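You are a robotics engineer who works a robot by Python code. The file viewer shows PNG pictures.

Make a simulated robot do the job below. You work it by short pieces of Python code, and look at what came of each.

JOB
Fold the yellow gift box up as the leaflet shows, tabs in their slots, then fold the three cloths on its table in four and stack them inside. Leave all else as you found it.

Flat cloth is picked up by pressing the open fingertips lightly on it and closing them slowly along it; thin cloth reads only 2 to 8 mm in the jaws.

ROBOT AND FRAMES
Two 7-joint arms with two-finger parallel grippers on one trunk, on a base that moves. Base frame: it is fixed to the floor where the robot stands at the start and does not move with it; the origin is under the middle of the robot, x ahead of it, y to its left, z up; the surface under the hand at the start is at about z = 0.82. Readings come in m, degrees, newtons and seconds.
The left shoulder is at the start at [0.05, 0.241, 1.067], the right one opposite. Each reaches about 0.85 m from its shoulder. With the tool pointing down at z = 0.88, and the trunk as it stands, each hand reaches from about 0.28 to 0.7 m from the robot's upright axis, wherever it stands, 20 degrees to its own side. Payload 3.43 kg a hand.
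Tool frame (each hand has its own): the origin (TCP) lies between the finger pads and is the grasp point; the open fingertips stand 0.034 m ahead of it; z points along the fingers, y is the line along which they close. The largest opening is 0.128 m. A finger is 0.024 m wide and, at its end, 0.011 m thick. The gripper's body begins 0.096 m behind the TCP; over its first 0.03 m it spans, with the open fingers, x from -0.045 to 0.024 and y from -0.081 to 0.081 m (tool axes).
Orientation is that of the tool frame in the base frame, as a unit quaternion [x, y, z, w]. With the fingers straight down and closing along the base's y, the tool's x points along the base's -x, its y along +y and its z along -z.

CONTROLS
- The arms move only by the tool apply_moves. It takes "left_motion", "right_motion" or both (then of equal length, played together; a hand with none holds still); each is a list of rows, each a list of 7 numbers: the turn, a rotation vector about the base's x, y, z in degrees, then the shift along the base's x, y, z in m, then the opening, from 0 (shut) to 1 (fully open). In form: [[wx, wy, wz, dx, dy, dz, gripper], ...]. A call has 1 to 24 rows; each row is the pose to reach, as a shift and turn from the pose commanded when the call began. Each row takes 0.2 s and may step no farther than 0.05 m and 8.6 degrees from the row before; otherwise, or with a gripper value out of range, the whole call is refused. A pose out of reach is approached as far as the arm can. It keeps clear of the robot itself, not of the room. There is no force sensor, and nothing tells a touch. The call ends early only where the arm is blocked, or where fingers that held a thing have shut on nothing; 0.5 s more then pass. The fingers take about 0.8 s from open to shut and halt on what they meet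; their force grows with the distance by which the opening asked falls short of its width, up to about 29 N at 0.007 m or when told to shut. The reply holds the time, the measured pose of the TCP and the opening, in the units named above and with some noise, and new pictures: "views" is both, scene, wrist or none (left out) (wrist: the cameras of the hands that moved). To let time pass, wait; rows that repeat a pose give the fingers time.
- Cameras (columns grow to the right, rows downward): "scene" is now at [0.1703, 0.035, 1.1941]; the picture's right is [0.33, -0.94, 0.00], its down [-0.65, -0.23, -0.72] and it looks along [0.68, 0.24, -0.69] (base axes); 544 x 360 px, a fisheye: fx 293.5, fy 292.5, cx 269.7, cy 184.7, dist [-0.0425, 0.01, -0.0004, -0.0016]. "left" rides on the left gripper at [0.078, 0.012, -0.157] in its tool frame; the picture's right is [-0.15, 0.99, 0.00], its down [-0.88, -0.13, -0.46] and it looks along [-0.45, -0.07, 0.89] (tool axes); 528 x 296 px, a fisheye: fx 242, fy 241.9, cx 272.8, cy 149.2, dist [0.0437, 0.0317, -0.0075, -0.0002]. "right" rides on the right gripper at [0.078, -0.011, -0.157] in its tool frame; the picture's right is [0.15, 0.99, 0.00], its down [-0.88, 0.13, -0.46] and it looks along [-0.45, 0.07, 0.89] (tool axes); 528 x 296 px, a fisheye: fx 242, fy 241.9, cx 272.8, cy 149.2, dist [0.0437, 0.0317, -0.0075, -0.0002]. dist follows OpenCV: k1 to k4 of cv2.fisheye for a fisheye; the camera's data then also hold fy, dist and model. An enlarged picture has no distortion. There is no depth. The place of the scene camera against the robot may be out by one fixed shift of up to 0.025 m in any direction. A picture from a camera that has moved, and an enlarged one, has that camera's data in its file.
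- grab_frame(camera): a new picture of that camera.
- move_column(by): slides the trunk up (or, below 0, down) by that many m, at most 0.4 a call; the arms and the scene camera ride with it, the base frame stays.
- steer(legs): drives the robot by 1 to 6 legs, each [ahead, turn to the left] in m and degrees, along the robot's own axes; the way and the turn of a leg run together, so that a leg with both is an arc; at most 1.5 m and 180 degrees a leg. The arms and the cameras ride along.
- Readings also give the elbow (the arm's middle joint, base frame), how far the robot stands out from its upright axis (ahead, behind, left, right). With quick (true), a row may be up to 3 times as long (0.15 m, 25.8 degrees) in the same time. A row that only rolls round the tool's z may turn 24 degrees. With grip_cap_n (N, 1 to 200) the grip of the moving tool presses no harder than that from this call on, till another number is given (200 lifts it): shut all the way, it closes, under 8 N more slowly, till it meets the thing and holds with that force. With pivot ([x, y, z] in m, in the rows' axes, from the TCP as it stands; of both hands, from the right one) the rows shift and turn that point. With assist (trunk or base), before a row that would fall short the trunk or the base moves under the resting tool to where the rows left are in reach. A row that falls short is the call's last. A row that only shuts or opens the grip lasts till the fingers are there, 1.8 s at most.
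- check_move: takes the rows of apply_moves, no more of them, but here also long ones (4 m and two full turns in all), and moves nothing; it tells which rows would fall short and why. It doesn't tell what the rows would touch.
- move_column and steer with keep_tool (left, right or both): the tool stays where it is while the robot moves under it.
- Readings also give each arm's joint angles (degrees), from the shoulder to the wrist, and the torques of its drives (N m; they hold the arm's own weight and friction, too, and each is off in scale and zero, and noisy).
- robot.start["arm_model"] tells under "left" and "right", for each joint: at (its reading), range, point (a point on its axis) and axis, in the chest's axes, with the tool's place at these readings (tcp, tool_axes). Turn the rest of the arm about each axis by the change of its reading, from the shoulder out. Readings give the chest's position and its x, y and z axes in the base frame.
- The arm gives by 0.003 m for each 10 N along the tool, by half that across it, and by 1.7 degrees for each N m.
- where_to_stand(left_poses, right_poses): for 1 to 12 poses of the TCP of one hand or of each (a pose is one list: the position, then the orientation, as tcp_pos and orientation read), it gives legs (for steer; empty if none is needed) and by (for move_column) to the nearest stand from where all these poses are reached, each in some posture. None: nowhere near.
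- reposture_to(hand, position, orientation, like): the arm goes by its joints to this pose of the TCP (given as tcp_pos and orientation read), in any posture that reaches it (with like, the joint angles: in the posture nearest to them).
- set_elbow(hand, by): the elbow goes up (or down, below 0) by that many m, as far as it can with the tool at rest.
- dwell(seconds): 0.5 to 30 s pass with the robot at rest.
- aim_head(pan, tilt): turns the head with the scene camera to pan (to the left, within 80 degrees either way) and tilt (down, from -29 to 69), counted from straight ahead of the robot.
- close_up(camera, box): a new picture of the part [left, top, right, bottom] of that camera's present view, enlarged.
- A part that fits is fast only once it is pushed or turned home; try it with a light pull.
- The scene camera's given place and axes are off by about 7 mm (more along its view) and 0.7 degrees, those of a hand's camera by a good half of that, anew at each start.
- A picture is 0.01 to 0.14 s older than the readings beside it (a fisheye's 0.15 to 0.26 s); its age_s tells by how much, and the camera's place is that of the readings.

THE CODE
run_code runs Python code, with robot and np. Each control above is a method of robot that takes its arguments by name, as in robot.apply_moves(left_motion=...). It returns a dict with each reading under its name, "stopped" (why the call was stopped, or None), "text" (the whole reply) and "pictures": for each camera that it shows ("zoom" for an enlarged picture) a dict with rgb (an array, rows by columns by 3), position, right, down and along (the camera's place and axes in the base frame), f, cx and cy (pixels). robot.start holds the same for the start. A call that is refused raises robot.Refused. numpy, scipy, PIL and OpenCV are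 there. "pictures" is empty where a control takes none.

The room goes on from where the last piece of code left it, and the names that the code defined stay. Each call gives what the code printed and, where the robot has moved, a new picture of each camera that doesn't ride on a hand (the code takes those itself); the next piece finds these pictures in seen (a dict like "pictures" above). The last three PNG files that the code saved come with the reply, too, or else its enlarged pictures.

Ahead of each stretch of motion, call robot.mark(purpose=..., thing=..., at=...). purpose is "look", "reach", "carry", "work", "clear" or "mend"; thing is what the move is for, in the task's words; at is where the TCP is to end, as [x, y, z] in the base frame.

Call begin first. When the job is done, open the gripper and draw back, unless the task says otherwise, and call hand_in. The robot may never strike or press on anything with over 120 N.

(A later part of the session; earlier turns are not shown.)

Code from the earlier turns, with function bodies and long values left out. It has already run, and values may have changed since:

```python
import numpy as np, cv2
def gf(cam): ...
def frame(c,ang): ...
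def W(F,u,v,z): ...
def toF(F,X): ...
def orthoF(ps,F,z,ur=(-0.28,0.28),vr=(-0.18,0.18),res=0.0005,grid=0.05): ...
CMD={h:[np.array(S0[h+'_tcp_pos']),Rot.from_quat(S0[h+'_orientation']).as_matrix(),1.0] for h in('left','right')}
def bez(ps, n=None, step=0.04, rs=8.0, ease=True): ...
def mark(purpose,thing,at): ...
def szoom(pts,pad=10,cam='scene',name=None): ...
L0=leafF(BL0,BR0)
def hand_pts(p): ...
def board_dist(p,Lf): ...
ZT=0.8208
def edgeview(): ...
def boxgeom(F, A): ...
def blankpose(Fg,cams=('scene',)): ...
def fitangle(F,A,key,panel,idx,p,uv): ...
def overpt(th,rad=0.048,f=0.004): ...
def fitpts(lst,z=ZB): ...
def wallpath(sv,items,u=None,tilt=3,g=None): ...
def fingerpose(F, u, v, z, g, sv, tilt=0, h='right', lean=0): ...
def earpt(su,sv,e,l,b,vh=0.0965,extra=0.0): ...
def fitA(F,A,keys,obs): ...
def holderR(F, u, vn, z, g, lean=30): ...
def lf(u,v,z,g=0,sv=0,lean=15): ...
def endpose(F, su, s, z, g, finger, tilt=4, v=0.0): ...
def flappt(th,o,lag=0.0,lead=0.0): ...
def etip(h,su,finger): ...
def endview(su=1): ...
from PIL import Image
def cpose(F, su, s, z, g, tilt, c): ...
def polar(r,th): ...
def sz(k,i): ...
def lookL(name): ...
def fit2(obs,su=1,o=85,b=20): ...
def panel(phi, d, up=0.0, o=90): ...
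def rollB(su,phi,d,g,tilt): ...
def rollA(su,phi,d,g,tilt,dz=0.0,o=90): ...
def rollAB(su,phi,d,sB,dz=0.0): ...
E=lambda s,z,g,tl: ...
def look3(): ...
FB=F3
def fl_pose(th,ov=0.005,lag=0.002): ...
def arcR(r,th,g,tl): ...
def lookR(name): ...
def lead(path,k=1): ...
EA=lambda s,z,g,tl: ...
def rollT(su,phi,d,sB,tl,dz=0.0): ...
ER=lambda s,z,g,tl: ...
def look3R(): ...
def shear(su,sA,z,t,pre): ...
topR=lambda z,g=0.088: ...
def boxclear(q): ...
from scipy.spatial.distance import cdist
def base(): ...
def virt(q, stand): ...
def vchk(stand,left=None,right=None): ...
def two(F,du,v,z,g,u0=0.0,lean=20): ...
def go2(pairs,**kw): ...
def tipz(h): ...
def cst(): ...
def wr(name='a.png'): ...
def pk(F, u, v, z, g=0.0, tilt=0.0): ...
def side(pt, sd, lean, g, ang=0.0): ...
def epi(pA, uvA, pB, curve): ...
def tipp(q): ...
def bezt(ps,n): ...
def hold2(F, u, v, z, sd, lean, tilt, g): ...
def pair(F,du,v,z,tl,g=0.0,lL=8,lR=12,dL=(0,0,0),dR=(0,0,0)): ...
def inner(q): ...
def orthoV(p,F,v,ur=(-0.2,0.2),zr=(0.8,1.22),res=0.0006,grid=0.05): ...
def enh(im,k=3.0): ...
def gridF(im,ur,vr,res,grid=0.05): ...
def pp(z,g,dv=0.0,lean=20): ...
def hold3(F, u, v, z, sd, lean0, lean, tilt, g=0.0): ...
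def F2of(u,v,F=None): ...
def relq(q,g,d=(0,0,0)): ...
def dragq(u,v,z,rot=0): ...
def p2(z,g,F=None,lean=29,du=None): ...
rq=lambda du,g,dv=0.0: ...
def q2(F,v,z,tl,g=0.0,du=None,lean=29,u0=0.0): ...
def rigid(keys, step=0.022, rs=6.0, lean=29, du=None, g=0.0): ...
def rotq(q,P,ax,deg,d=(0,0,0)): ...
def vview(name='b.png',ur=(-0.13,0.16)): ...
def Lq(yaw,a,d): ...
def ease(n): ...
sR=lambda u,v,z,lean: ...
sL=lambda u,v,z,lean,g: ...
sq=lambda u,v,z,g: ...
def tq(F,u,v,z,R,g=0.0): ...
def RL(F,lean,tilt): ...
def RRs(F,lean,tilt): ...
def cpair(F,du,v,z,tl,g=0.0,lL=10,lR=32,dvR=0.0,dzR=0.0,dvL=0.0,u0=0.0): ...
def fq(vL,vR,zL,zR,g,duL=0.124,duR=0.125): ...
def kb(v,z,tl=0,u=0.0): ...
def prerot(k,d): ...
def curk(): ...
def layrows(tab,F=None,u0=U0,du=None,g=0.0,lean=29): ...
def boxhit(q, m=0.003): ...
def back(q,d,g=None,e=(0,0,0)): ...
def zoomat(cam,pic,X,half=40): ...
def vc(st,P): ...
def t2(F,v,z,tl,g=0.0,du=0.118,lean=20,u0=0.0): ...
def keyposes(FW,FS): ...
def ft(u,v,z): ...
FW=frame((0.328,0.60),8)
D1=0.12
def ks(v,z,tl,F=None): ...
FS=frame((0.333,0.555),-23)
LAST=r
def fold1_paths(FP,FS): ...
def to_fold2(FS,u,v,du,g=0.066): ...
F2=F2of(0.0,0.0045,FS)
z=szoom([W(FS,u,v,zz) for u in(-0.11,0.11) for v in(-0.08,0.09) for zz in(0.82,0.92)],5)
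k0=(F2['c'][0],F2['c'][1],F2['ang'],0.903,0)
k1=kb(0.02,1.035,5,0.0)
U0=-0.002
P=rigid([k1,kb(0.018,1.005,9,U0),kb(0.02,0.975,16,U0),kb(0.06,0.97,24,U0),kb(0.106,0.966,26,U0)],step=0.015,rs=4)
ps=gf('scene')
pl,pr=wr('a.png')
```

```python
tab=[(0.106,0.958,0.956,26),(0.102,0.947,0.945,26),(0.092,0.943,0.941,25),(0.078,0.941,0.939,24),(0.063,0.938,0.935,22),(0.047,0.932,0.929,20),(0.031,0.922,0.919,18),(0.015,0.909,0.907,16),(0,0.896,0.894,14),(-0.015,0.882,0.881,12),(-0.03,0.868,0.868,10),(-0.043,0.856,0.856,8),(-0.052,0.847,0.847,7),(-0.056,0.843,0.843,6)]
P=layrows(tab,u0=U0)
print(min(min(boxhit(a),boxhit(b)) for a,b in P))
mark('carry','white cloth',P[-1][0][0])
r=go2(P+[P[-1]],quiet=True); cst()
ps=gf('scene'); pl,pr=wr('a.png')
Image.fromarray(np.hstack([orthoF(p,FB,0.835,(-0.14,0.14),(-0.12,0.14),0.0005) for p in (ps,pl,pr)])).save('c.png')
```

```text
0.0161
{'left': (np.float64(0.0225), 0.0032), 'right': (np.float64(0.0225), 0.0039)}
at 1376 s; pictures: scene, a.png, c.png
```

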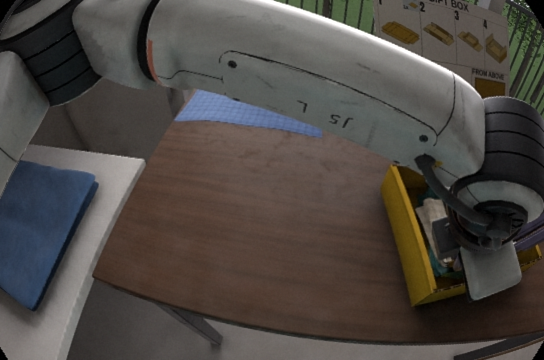

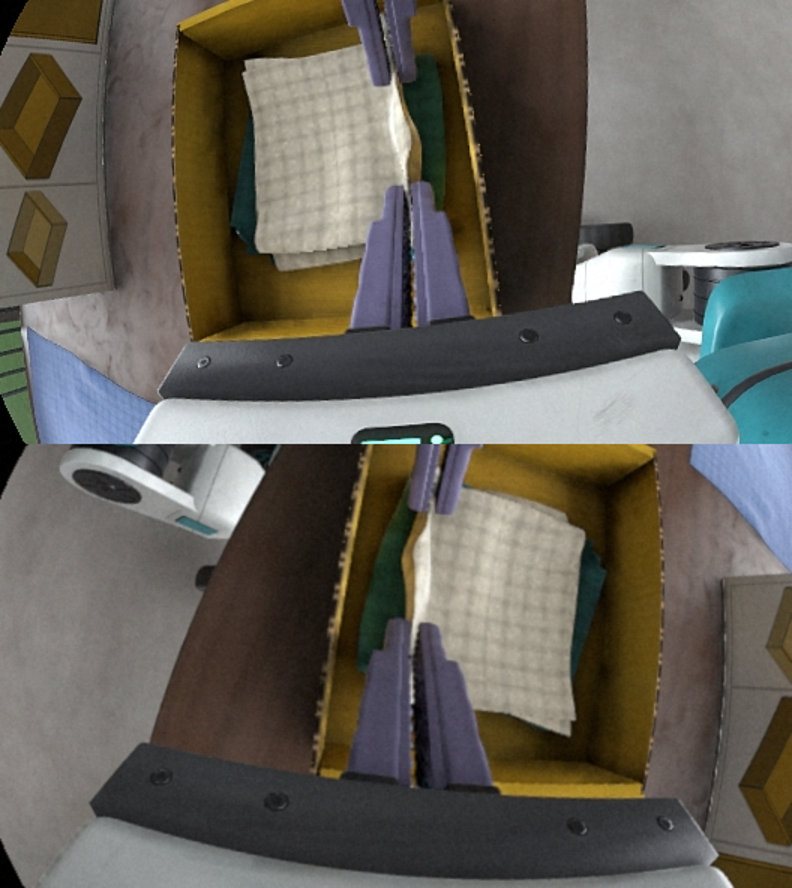

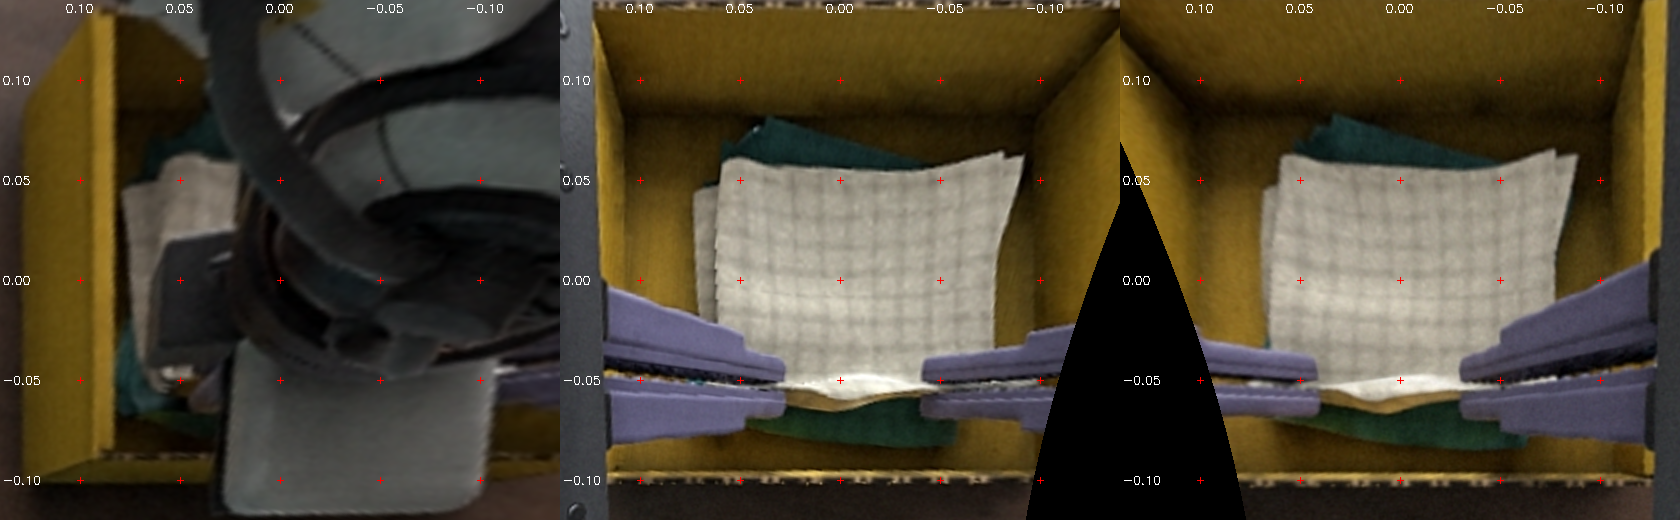

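```python
def release_box(z0,u0):
    a=[q2(FB,-0.054,z0,6,0.020,None,29,u0),q2(FB,-0.053,z0+0.001,6,0.022,None,29,u0),q2(FB,-0.053,z0+0.002,6,0.022,None,29,u0)]
    return a+[tuple(back(q,d,None,FB['v']*dv) for q in a[-1]) for d,dv in((0.008,0),(0.02,0.001),(0.036,0.003),(0.056,0.006),(0.08,0.01))]
P=release_box(0.843,U0); print(min(min(boxhit(a_),boxhit(b_)) for a_,b_ in P))
mark('clear','white cloth',P[-1][0][0])
r=go2(P+[P[-1]],quiet=True); cst()
pl,pr=wr('a.png')
Image.fromarray(np.hstack([orthoF(p,FB,0.835,(-0.14,0.14),(-0.12,0.14),0.0005) for p in (pl,pr)])).save('c.png')
def low(q,z): return [q[0]+np.array([0,0,z-hand_pts(q)[:,2].min()]),q[1],q[2]]
def dr(v,z,u0=0.0,tl=20,du=0.115): return tuple(low(q,z) for q in q2(FW,v,ZT,tl,0.0,du,20,u0))
FP2=frame(W(FW,-0.012,0.07,0)[:2],8)
print(vc(tuple(base()),[dr(0.1,0.95),dr(0.205,0.86),dr(0.205,ZT),dr(0.1,ZT,-0.005,14),dr(-0.045,ZT,-0.012,6),t2(FP2,0,0.86,0,0.05,D1),t2(FP2,0,ZT,0,0.05,D1),t2(FP2,0,1.0,4,0.0,D1)]))
```

```text
0.0081
{'left': (np.float64(0.0942), 0.0223), 'right': (np.float64(0.0944), 0.0219)}
ok
at 1378 s; pictures: scene, a.png, c.png
```

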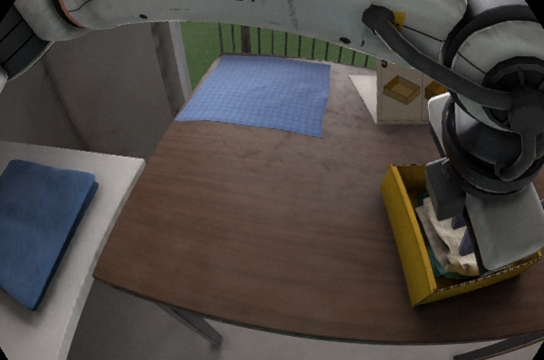

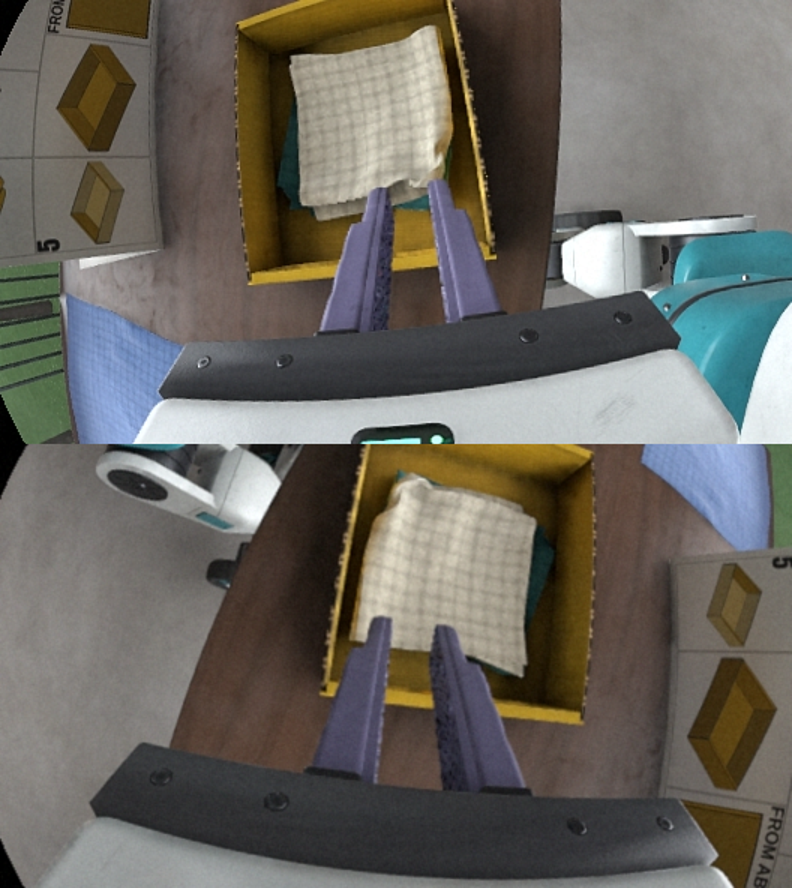

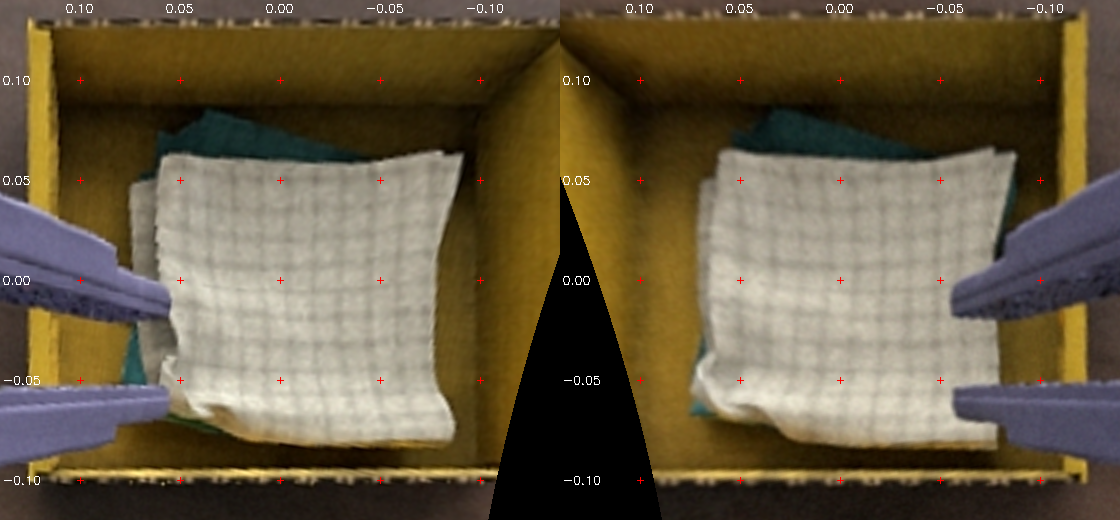

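```python
a=dr(0.205,0.845); up=dr(0.17,0.96)
mid=[relq(CMD[h],0.01,(0,0,0.06)) for h in('left','right')]
n=max(len(bez([CMD[h],mid[i],up[i],a[i]],step=0.042)) for i,h in enumerate(('left','right')))
Lp,Rp=[bez([CMD[h],mid[i],up[i],a[i]],n,step=0.042) for i,h in enumerate(('left','right'))]
P=list(zip(Lp,Rp))+[dr(0.205,0.83),dr(0.205,0.823),dr(0.205,ZT-0.0005),dr(0.205,ZT-0.0005)]
print(n,min(min(boxhit(a_),boxhit(b_)) for a_,b_ in P),min(min(board_dist(a_,L0),board_dist(b_,L0)) for a_,b_ in P),min(cdist(hand_pts(a_),hand_pts(b_)).min() for a_,b_ in P))
print([toF(FW,tipp(b_)).round(3).tolist() for a_,b_ in P])
mark('reach','blue cloth',P[-1][0][0])
r=go2(P); cst()
ps=gf('scene'); pl,pr=wr('a.png')
Image.fromarray(np.hstack([orthoF(p,FW,ZT+0.001,(-0.2,0.2),(0.1,0.5),0.0007) for p in (ps,pl,pr)])).save('c.png')
```

```text
14 0.0471 0.08893364283176122 0.1266538570759849
[[-0.477, -0.006, 0.936], [-0.445, 0.009, 0.948], [-0.411, 0.025, 0.953], [-0.378, 0.042, 0.955], [-0.344, 0.058, 0.955], [-0.311, 0.075, 0.953], [-0.278, 0.092, 0.949], [-0.245, 0.11, 0.944], [-0.213, 0.127, 0.936], [-0.181, 0.145, 0.927], [-0.151, 0.163, 0.913], [-0.125, 0.181, 0.895], [-0.106, 0.198, 0.867], [-0.104, 0.204, 0.852], [-0.104, 0.204, 0.837], [-0.104, 0.204, 0.83], [-0.104, 0.204, 0.827], [-0.104, 0.204, 0.827]]
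t 1381.3
left tcp [0.5026 0.7414 0.8583] err mm [-0.1  0.4  1. ] deg 0.2 gap 0.0 q [86.9, 36.2, -84.3, 68.2, -80.4, 67.8, -75.8]
right tcp [0.5347 0.5132 0.8591] err mm [-0.1  0.6  1.8] deg 0.24 gap 0.0 q [101.9, 26.7, -106.6, 89.0, -93.0, 54.2, -16.5]
{'left': (np.float64(0.0036), 0.0), 'right': (np.float64(0.0044), 0.0)}
at 1381 s; pictures: scene, a.png, c.png
```

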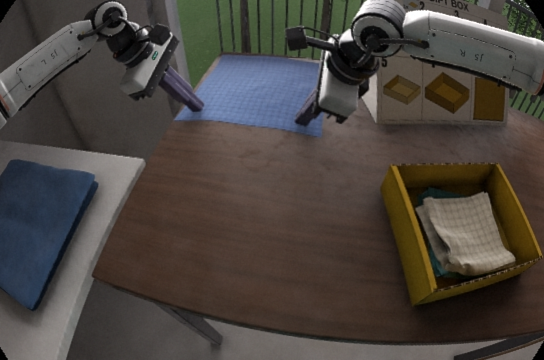

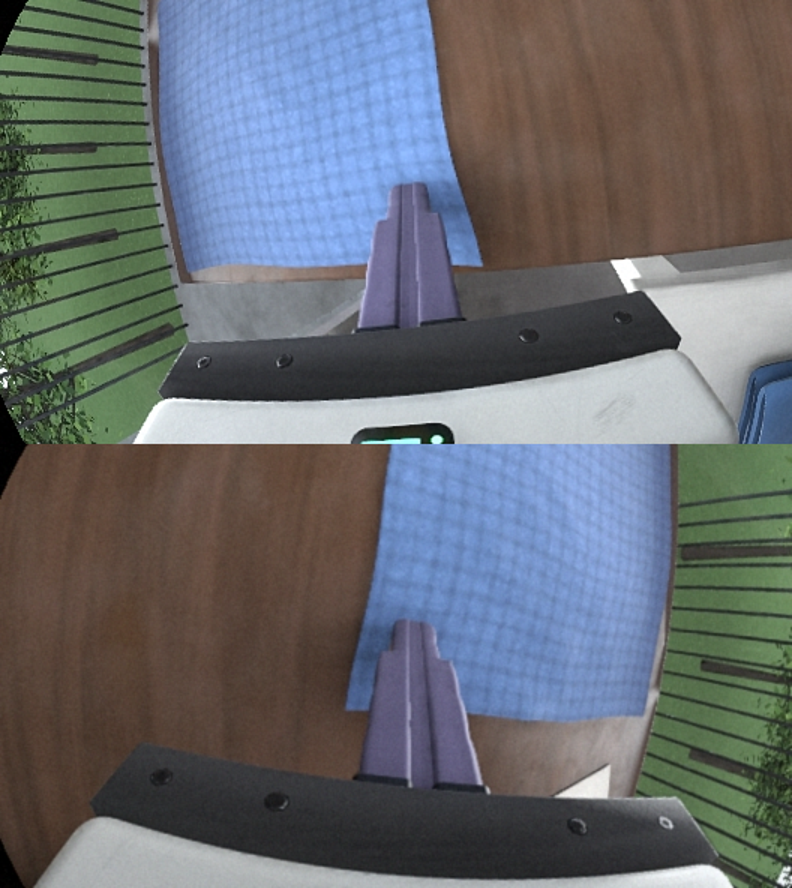

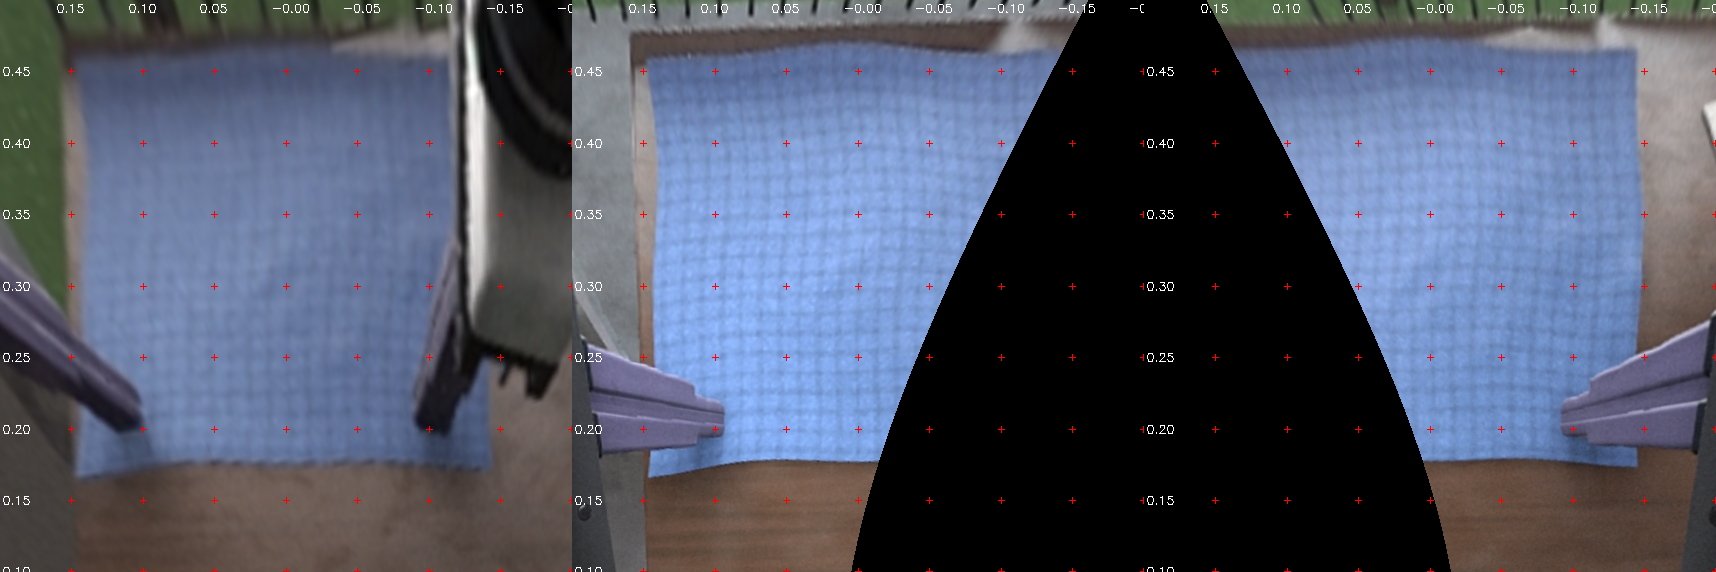

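```python
S=np.r_[0,np.cumsum([0.3,0.7]+[1]*10+[0.7,0.3])][1:]; S/=S[-1]
P=[dr(0.205-0.24*s,ZT-0.0006,-0.012*s,20-8*s) for s in S]
mark('carry','blue cloth',P[-1][0][0])
r=go2(P+[P[-1]]); cst()
ps=gf('scene'); pl,pr=wr('a.png')
Image.fromarray(np.hstack([orthoF(p,FW,ZT+0.001,(-0.2,0.2),(-0.12,0.28),0.0007) for p in (ps,pl,pr)])).save('c.png')
```

```text
t 1384.6
left tcp [0.2702 0.6965 0.8583] err mm [-1.3  0.1  1. ] deg 0.58 gap 0.0 q [89.5, 70.2, -87.8, 123.2, -81.5, 69.1, -52.0]
right tcp [0.3034 0.4683 0.8588] err mm [-0.2  0.3  1.5] deg 0.42 gap 0.0 q [109.7, 29.1, -106.4, 131.6, -101.9, 60.5, 26.6]
{'left': (np.float64(0.0023), 0.0), 'right': (np.float64(0.0028), 0.0)}
at 1385 s; pictures: scene, a.png, c.png
```

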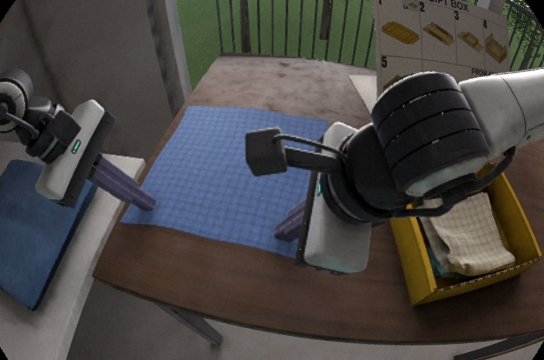

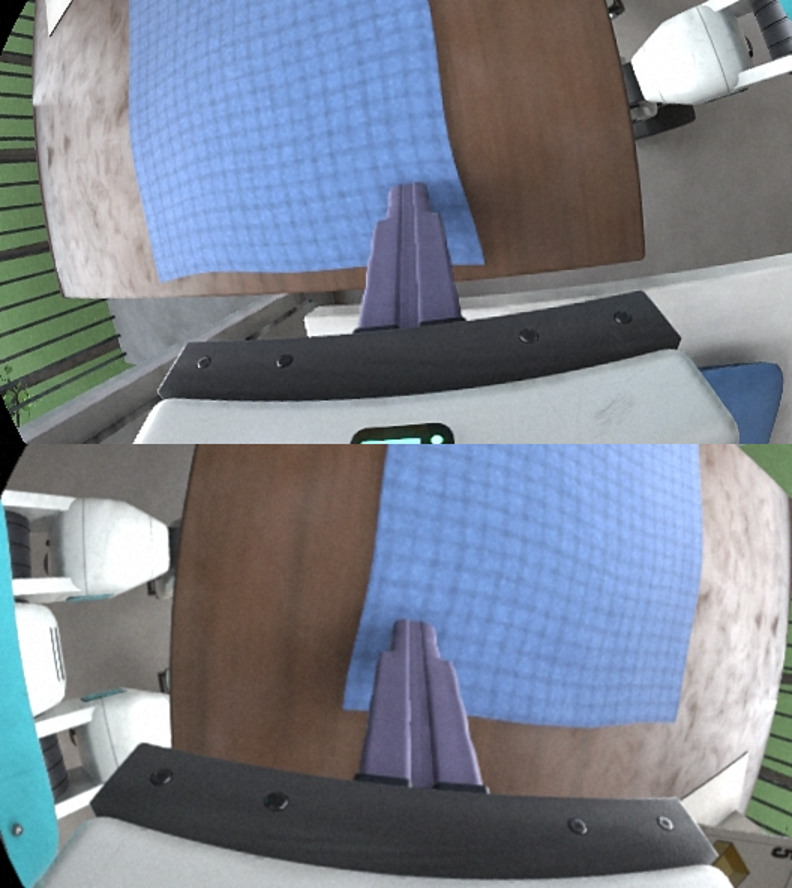

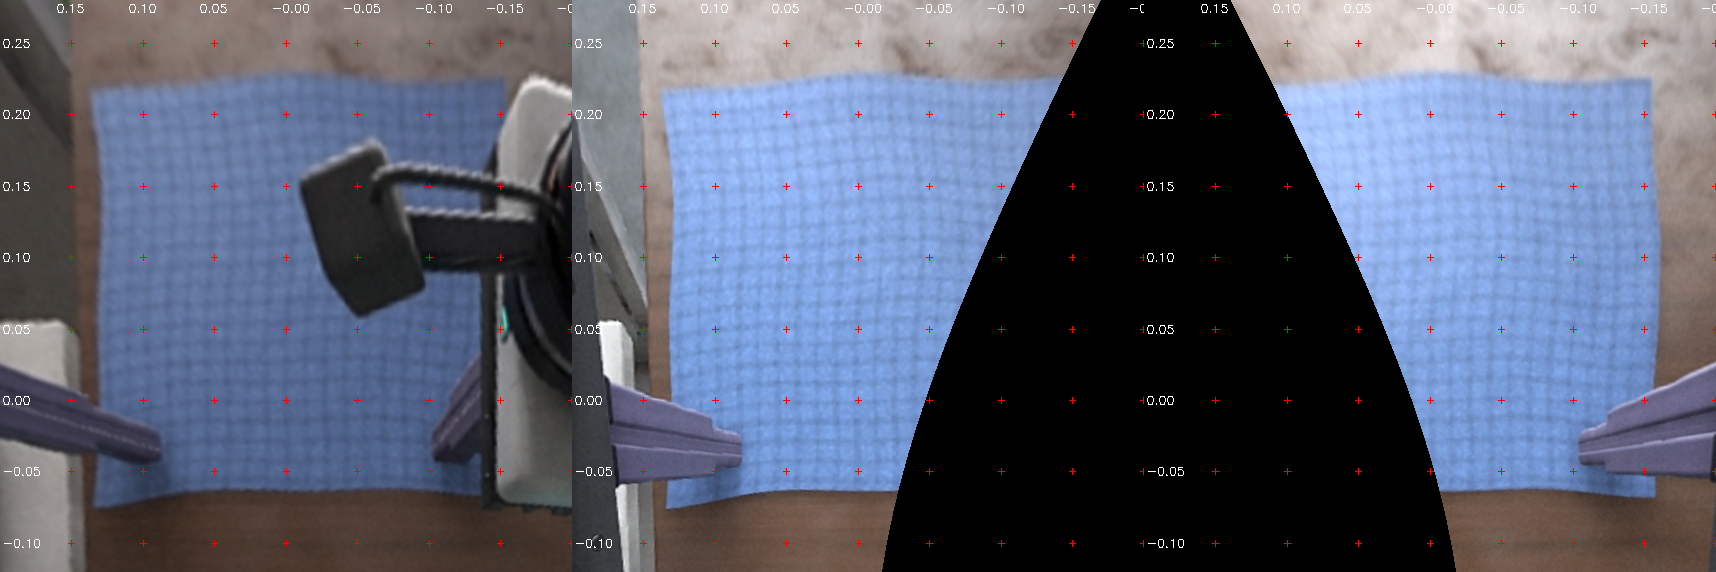

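```python
FP=frame(W(FW,-0.014,0.0785,0)[:2],9.0); g1=t2(FP,0,ZT-0.001,0,0.05,D1)
lift,lay1=fold1_paths(FP,FS)
hv=t2(FP,0,0.83,0,0.05,D1); up=t2(FP,0,0.875,0,0.05,D1)
Lp,Rp=[lead(bez([CMD[h],relq(CMD[h],0.0,(0,0,0.05)),up[i],hv[i]],8,step=0.03),1) for i,h in enumerate(('left','right'))]
Lp[0][2]=Rp[0][2]=0.0
P=list(zip(Lp,Rp))+[t2(FP,0,0.823,0,0.05,D1),g1,g1]
print([toF(FW,tipp(b_)).round(3).tolist() for a_,b_ in P]); print(vc(tuple(base()),P[::2]+lift[::2]+lay1[::3]))
mark('reach','blue cloth',g1[0][0])
r=go2(P,quiet=True); cst()
mark('work','blue cloth',g1[0][0])
r=go2([t2(FP,0,ZT-0.001,0,0.0,D1)],grip_cap_n=6,quiet=True); cst()
r=go2([t2(FP,0,ZT-0.0005,0,0.0,D1)]*2,grip_cap_n=200,quiet=True); cst()
ps=gf('scene'); pl,pr=wr('a.png')
Image.fromarray(np.hstack([orthoF(p,FP,ZT+0.001,(-0.18,0.18),(-0.18,0.18),0.0007) for p in (ps,pl,pr)])).save('c.png')
```

```text
[[-0.116, -0.033, 0.838], [-0.117, -0.019, 0.854], [-0.118, 0.001, 0.862], [-0.119, 0.021, 0.865], [-0.12, 0.043, 0.865], [-0.122, 0.063, 0.858], [-0.123, 0.078, 0.844], [-0.123, 0.08, 0.834], [-0.123, 0.08, 0.827], [-0.123, 0.08, 0.824], [-0.123, 0.08, 0.824]]
ok
{'left': (np.float64(0.0005), 0.0495), 'right': (np.float64(0.001), 0.0495)}
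{'left': (np.float64(0.0004), 0.0025), 'right': (np.float64(0.0009), 0.0023)}
{'left': (np.float64(0.0004), 0.0025), 'right': (np.float64(0.0009), 0.0023)}
at 1391 s; pictures: scene, a.png, c.png
```

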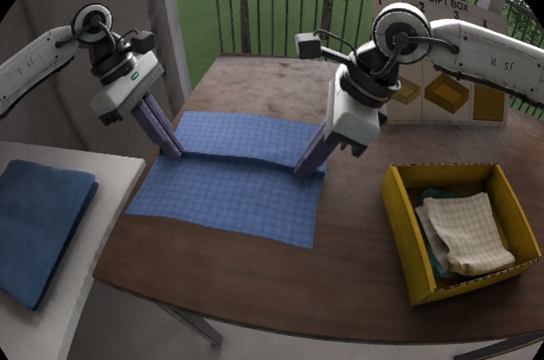

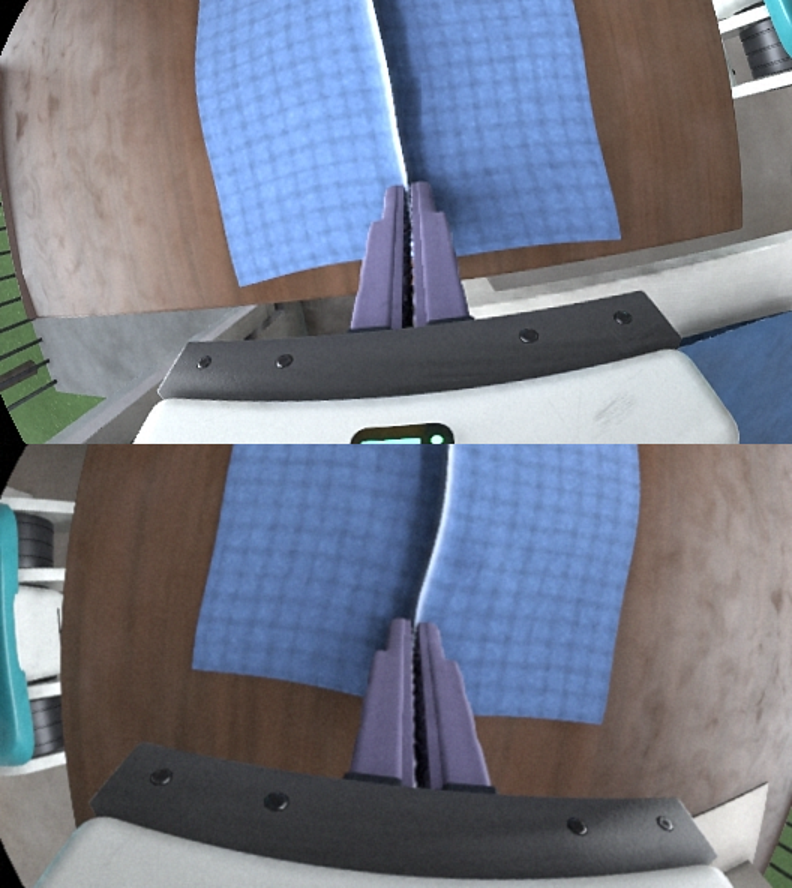

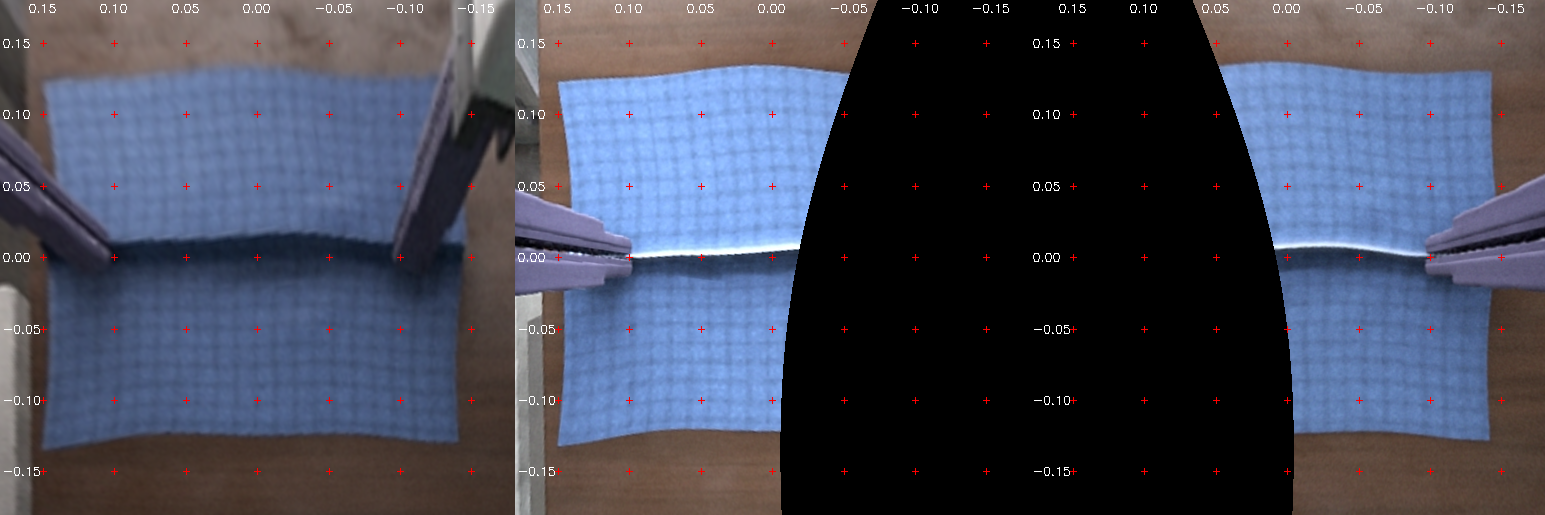

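```python
mark('work','blue cloth',lay1[-1][0][0])
r=go2(lift+[lift[-1]],quiet=True); cst()
p0=gf('scene'); Image.fromarray(p0['rgb']).save('b.png')
if min(LAST['left_finger_gap'],LAST['right_finger_gap'])>0.0012:
    r=go2(lay1+[lay1[-1]],quiet=True); cst()
ps=gf('scene'); pl,pr=wr('a.png')
Image.fromarray(np.hstack([orthoF(p,FS,ZT+0.002,(-0.18,0.18),(-0.12,0.14),0.0007) for p in (ps,pl,pr)])).save('c.png')
```

```text
{'left': (np.float64(0.1514), 0.0025), 'right': (np.float64(0.1514), 0.0023)}
{'left': (np.float64(0.0076), 0.0025), 'right': (np.float64(0.0082), 0.0023)}
at 1398 s; pictures: scene, b.png, a.png, c.png
```

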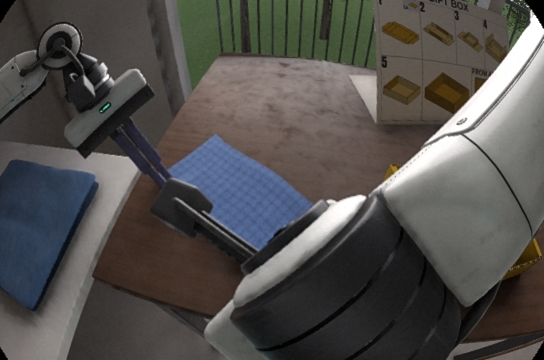

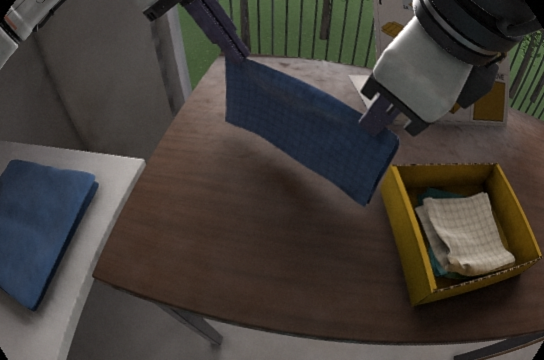

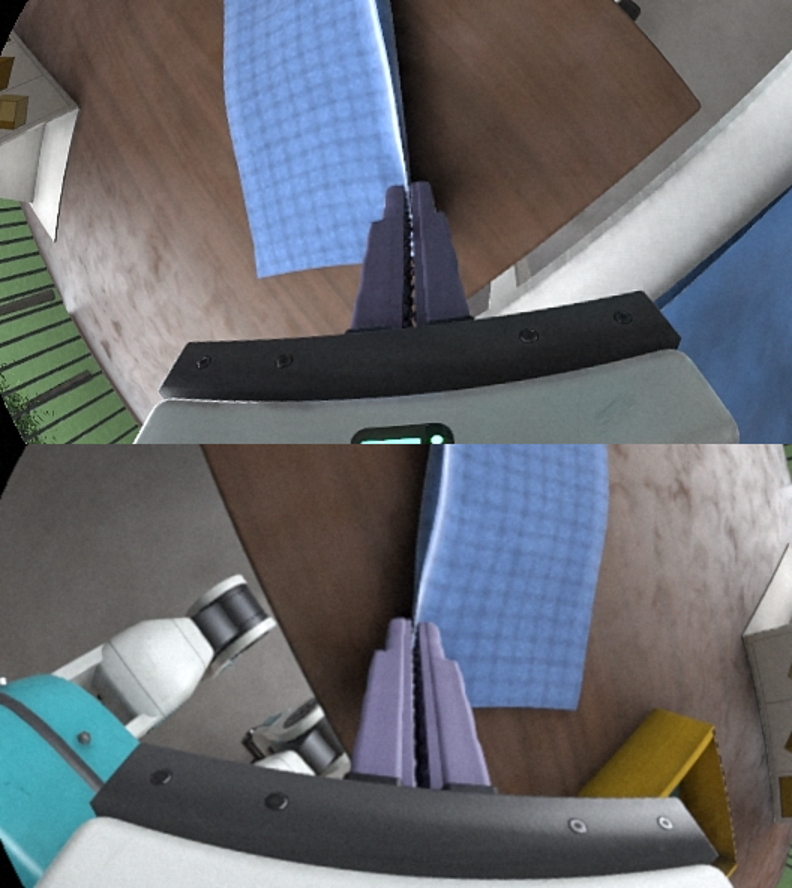

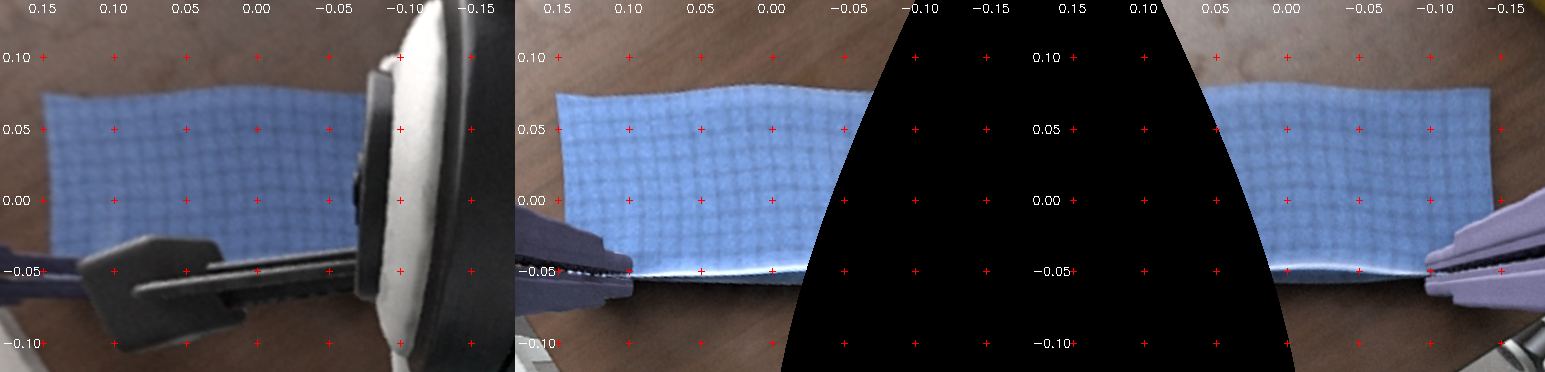

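```python
F2,rel,sw=to_fold2(FS,0.002,0.0045,0.0525); DU=0.0525
print(len(sw),min(cdist(hand_pts(a),hand_pts(b)).min() for a,b in rel+sw),vc(tuple(base()),rel+sw+[p2(ZT,0.066)]))
mark('clear','blue cloth',rel[-1][0][0]); r=go2(rel,quiet=True)
mark('reach','blue cloth',sw[-1][0][0]); r=go2(sw+[sw[-1]]); cst()
ps=gf('scene'); pl,pr=wr('a.png')
Image.fromarray(np.vstack([orthoF(p,FS,ZT+0.003,(-0.2,0.2),(-0.11,0.11),0.0005) for p in (pl,pr)])).save('c.png')
```

```text
14 0.063018254057309 ok
t 1403.4
left tcp [0.2836 0.5775 0.9002] err mm [-0.5 -0.4 -0.4] deg 0.23 gap 0.0665 q [97.2, 50.8, -87.5, 138.8, -102.4, 71.9, 48.4]
right tcp [0.3914 0.5325 0.9004] err mm [-0.4  0.3 -0.2] deg 0.14 gap 0.0665 q [94.2, 14.3, -89.3, 69.0, -58.0, 89.1, -81.8]
{'left': (np.float64(0.0438), 0.0665), 'right': (np.float64(0.0441), 0.0665)}
at 1403 s; pictures: scene, a.png, c.png
```

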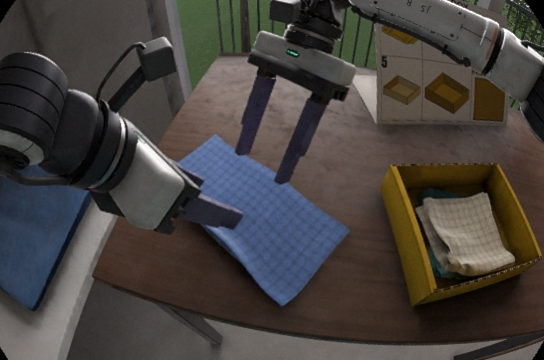

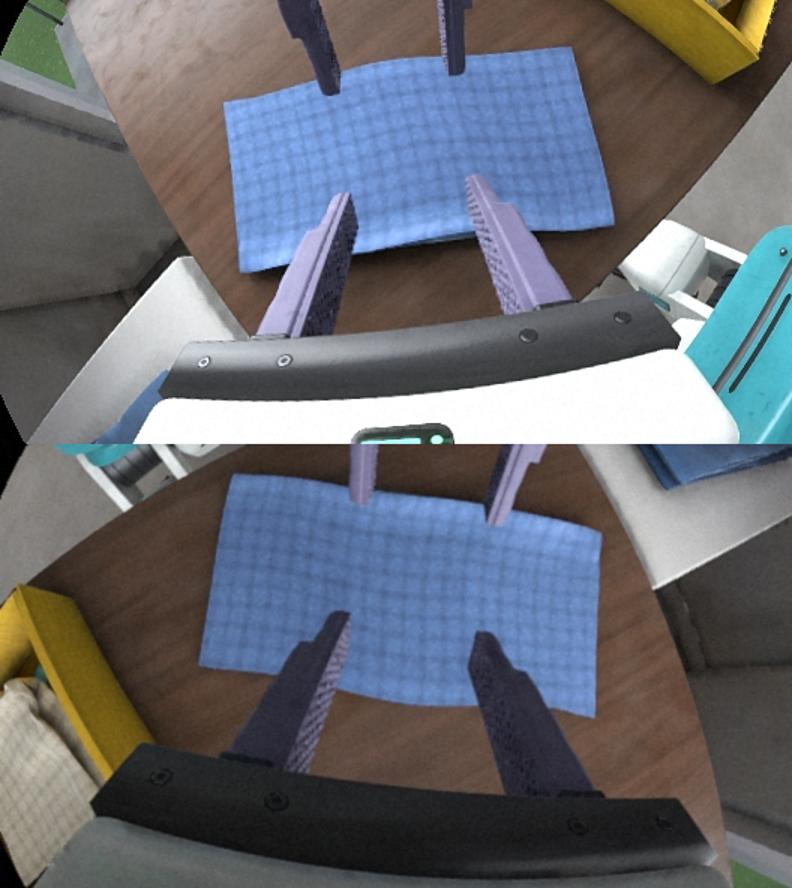

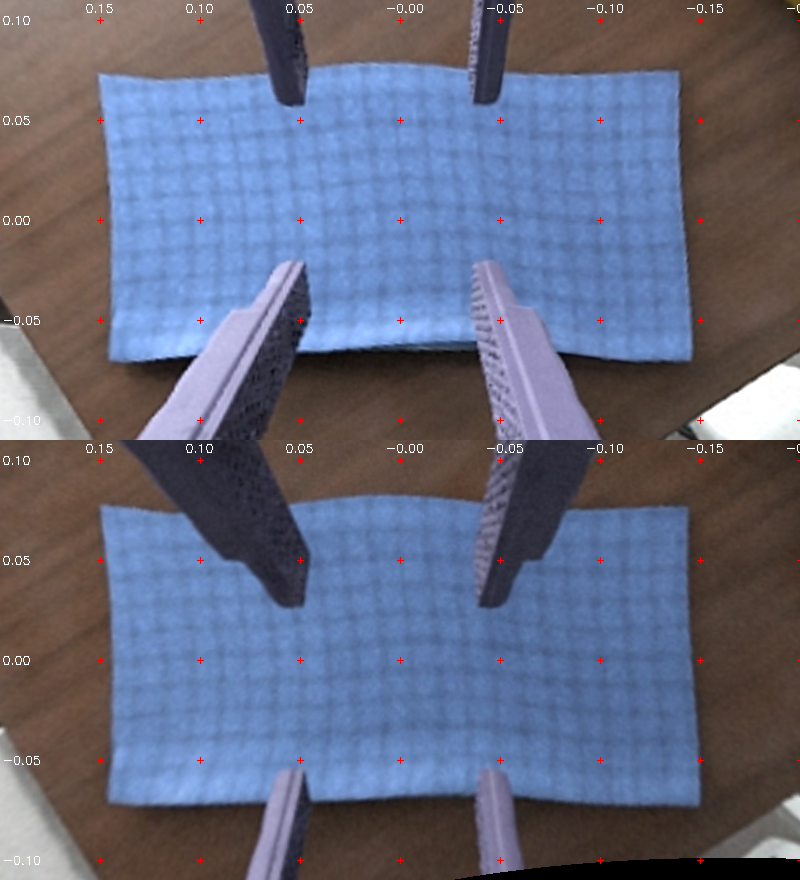

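```python
F2=F2of(0.001,0.0025,FS); DU=0.0545
gL,gR=p2(ZT-0.001,0.066)
mark('reach','blue cloth',gL[0])
r=go2([p2(0.845,0.066),p2(0.829,0.066),p2(0.822,0.066),(gL,gR),(gL,gR)],quiet=True); cst()
mark('work','blue cloth',gL[0])
r=go2([p2(ZT-0.001,0.0)],grip_cap_n=6,quiet=True); cst()
r=go2([p2(ZT-0.001,0.0)]*2,grip_cap_n=200,quiet=True); cst()
ps=gf('scene'); pl,pr=wr('a.png')
Image.fromarray(np.vstack([orthoF(p,FS,ZT+0.003,(-0.2,0.2),(-0.11,0.11),0.0005) for p in (pl,pr)])).save('c.png')
```

```text
{'left': (np.float64(0.001), 0.0655), 'right': (np.float64(0.0019), 0.0653)}
{'left': (np.float64(0.0015), 0.0115), 'right': (np.float64(0.002), 0.0166)}
{'left': (np.float64(0.0017), 0.0037), 'right': (np.float64(0.0021), 0.0046)}
at 1412 s; pictures: scene, a.png, c.png
```

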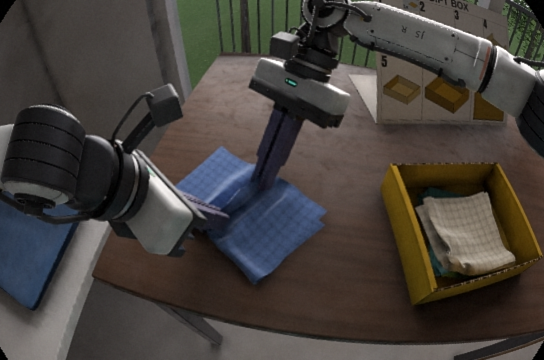

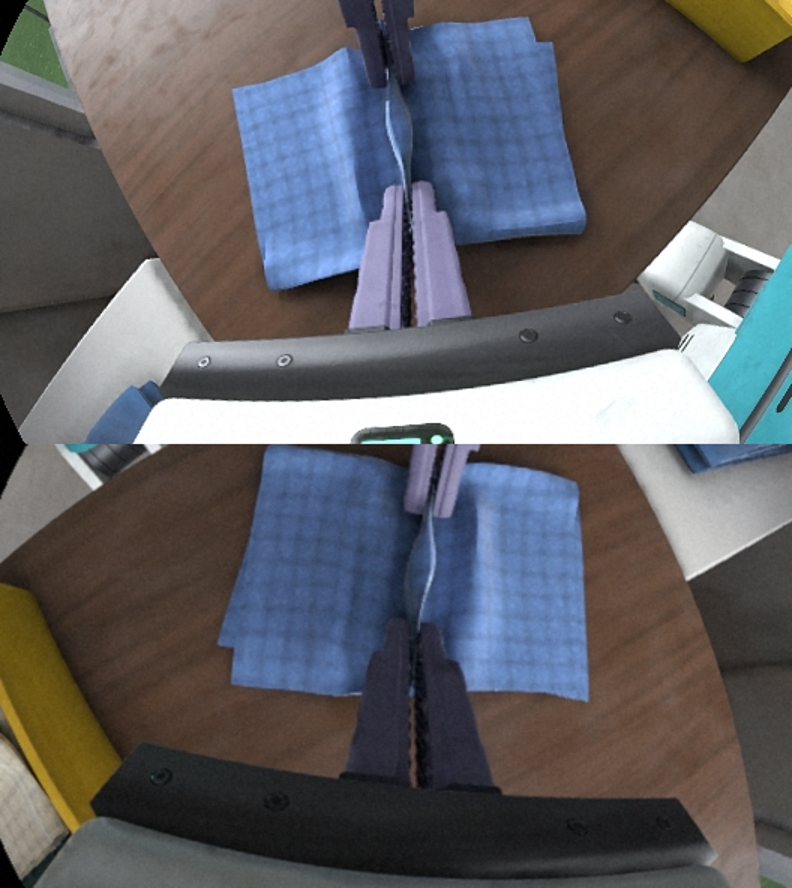

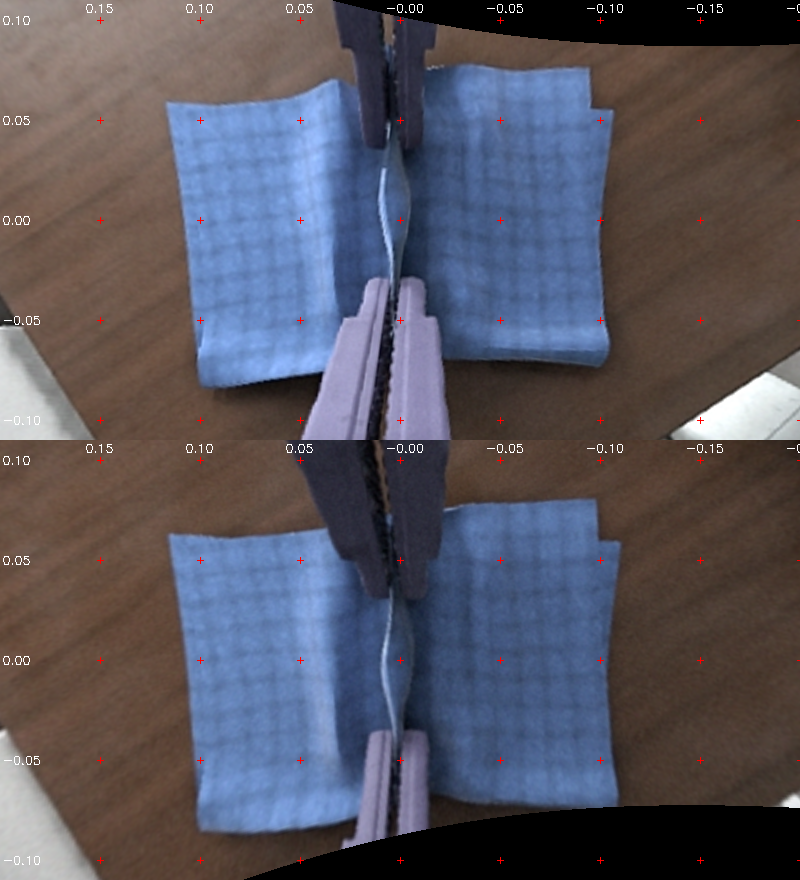

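```python
mark('work','blue cloth',p2(0.90,0)[0][0])
r=go2([p2(z,0.0) for z in (0.825,0.835,0.85,0.867,0.884,0.897,0.903,0.903)],quiet=True); cst()
ps=gf('scene'); pl,pr=wr('a.png')
z=szoom([W(FS,u,v,zz) for u in(-0.11,0.11) for v in(-0.08,0.09) for zz in(0.82,0.92)],5); Image.fromarray(z['rgb']).resize((900,int(900*z['rgb'].shape[0]/z['rgb'].shape[1]))).save('b.png')
```

```text
{'left': (np.float64(0.0822), 0.0037), 'right': (np.float64(0.0815), 0.0044)}
at 1414 s; pictures: scene, a.png, b.png
```

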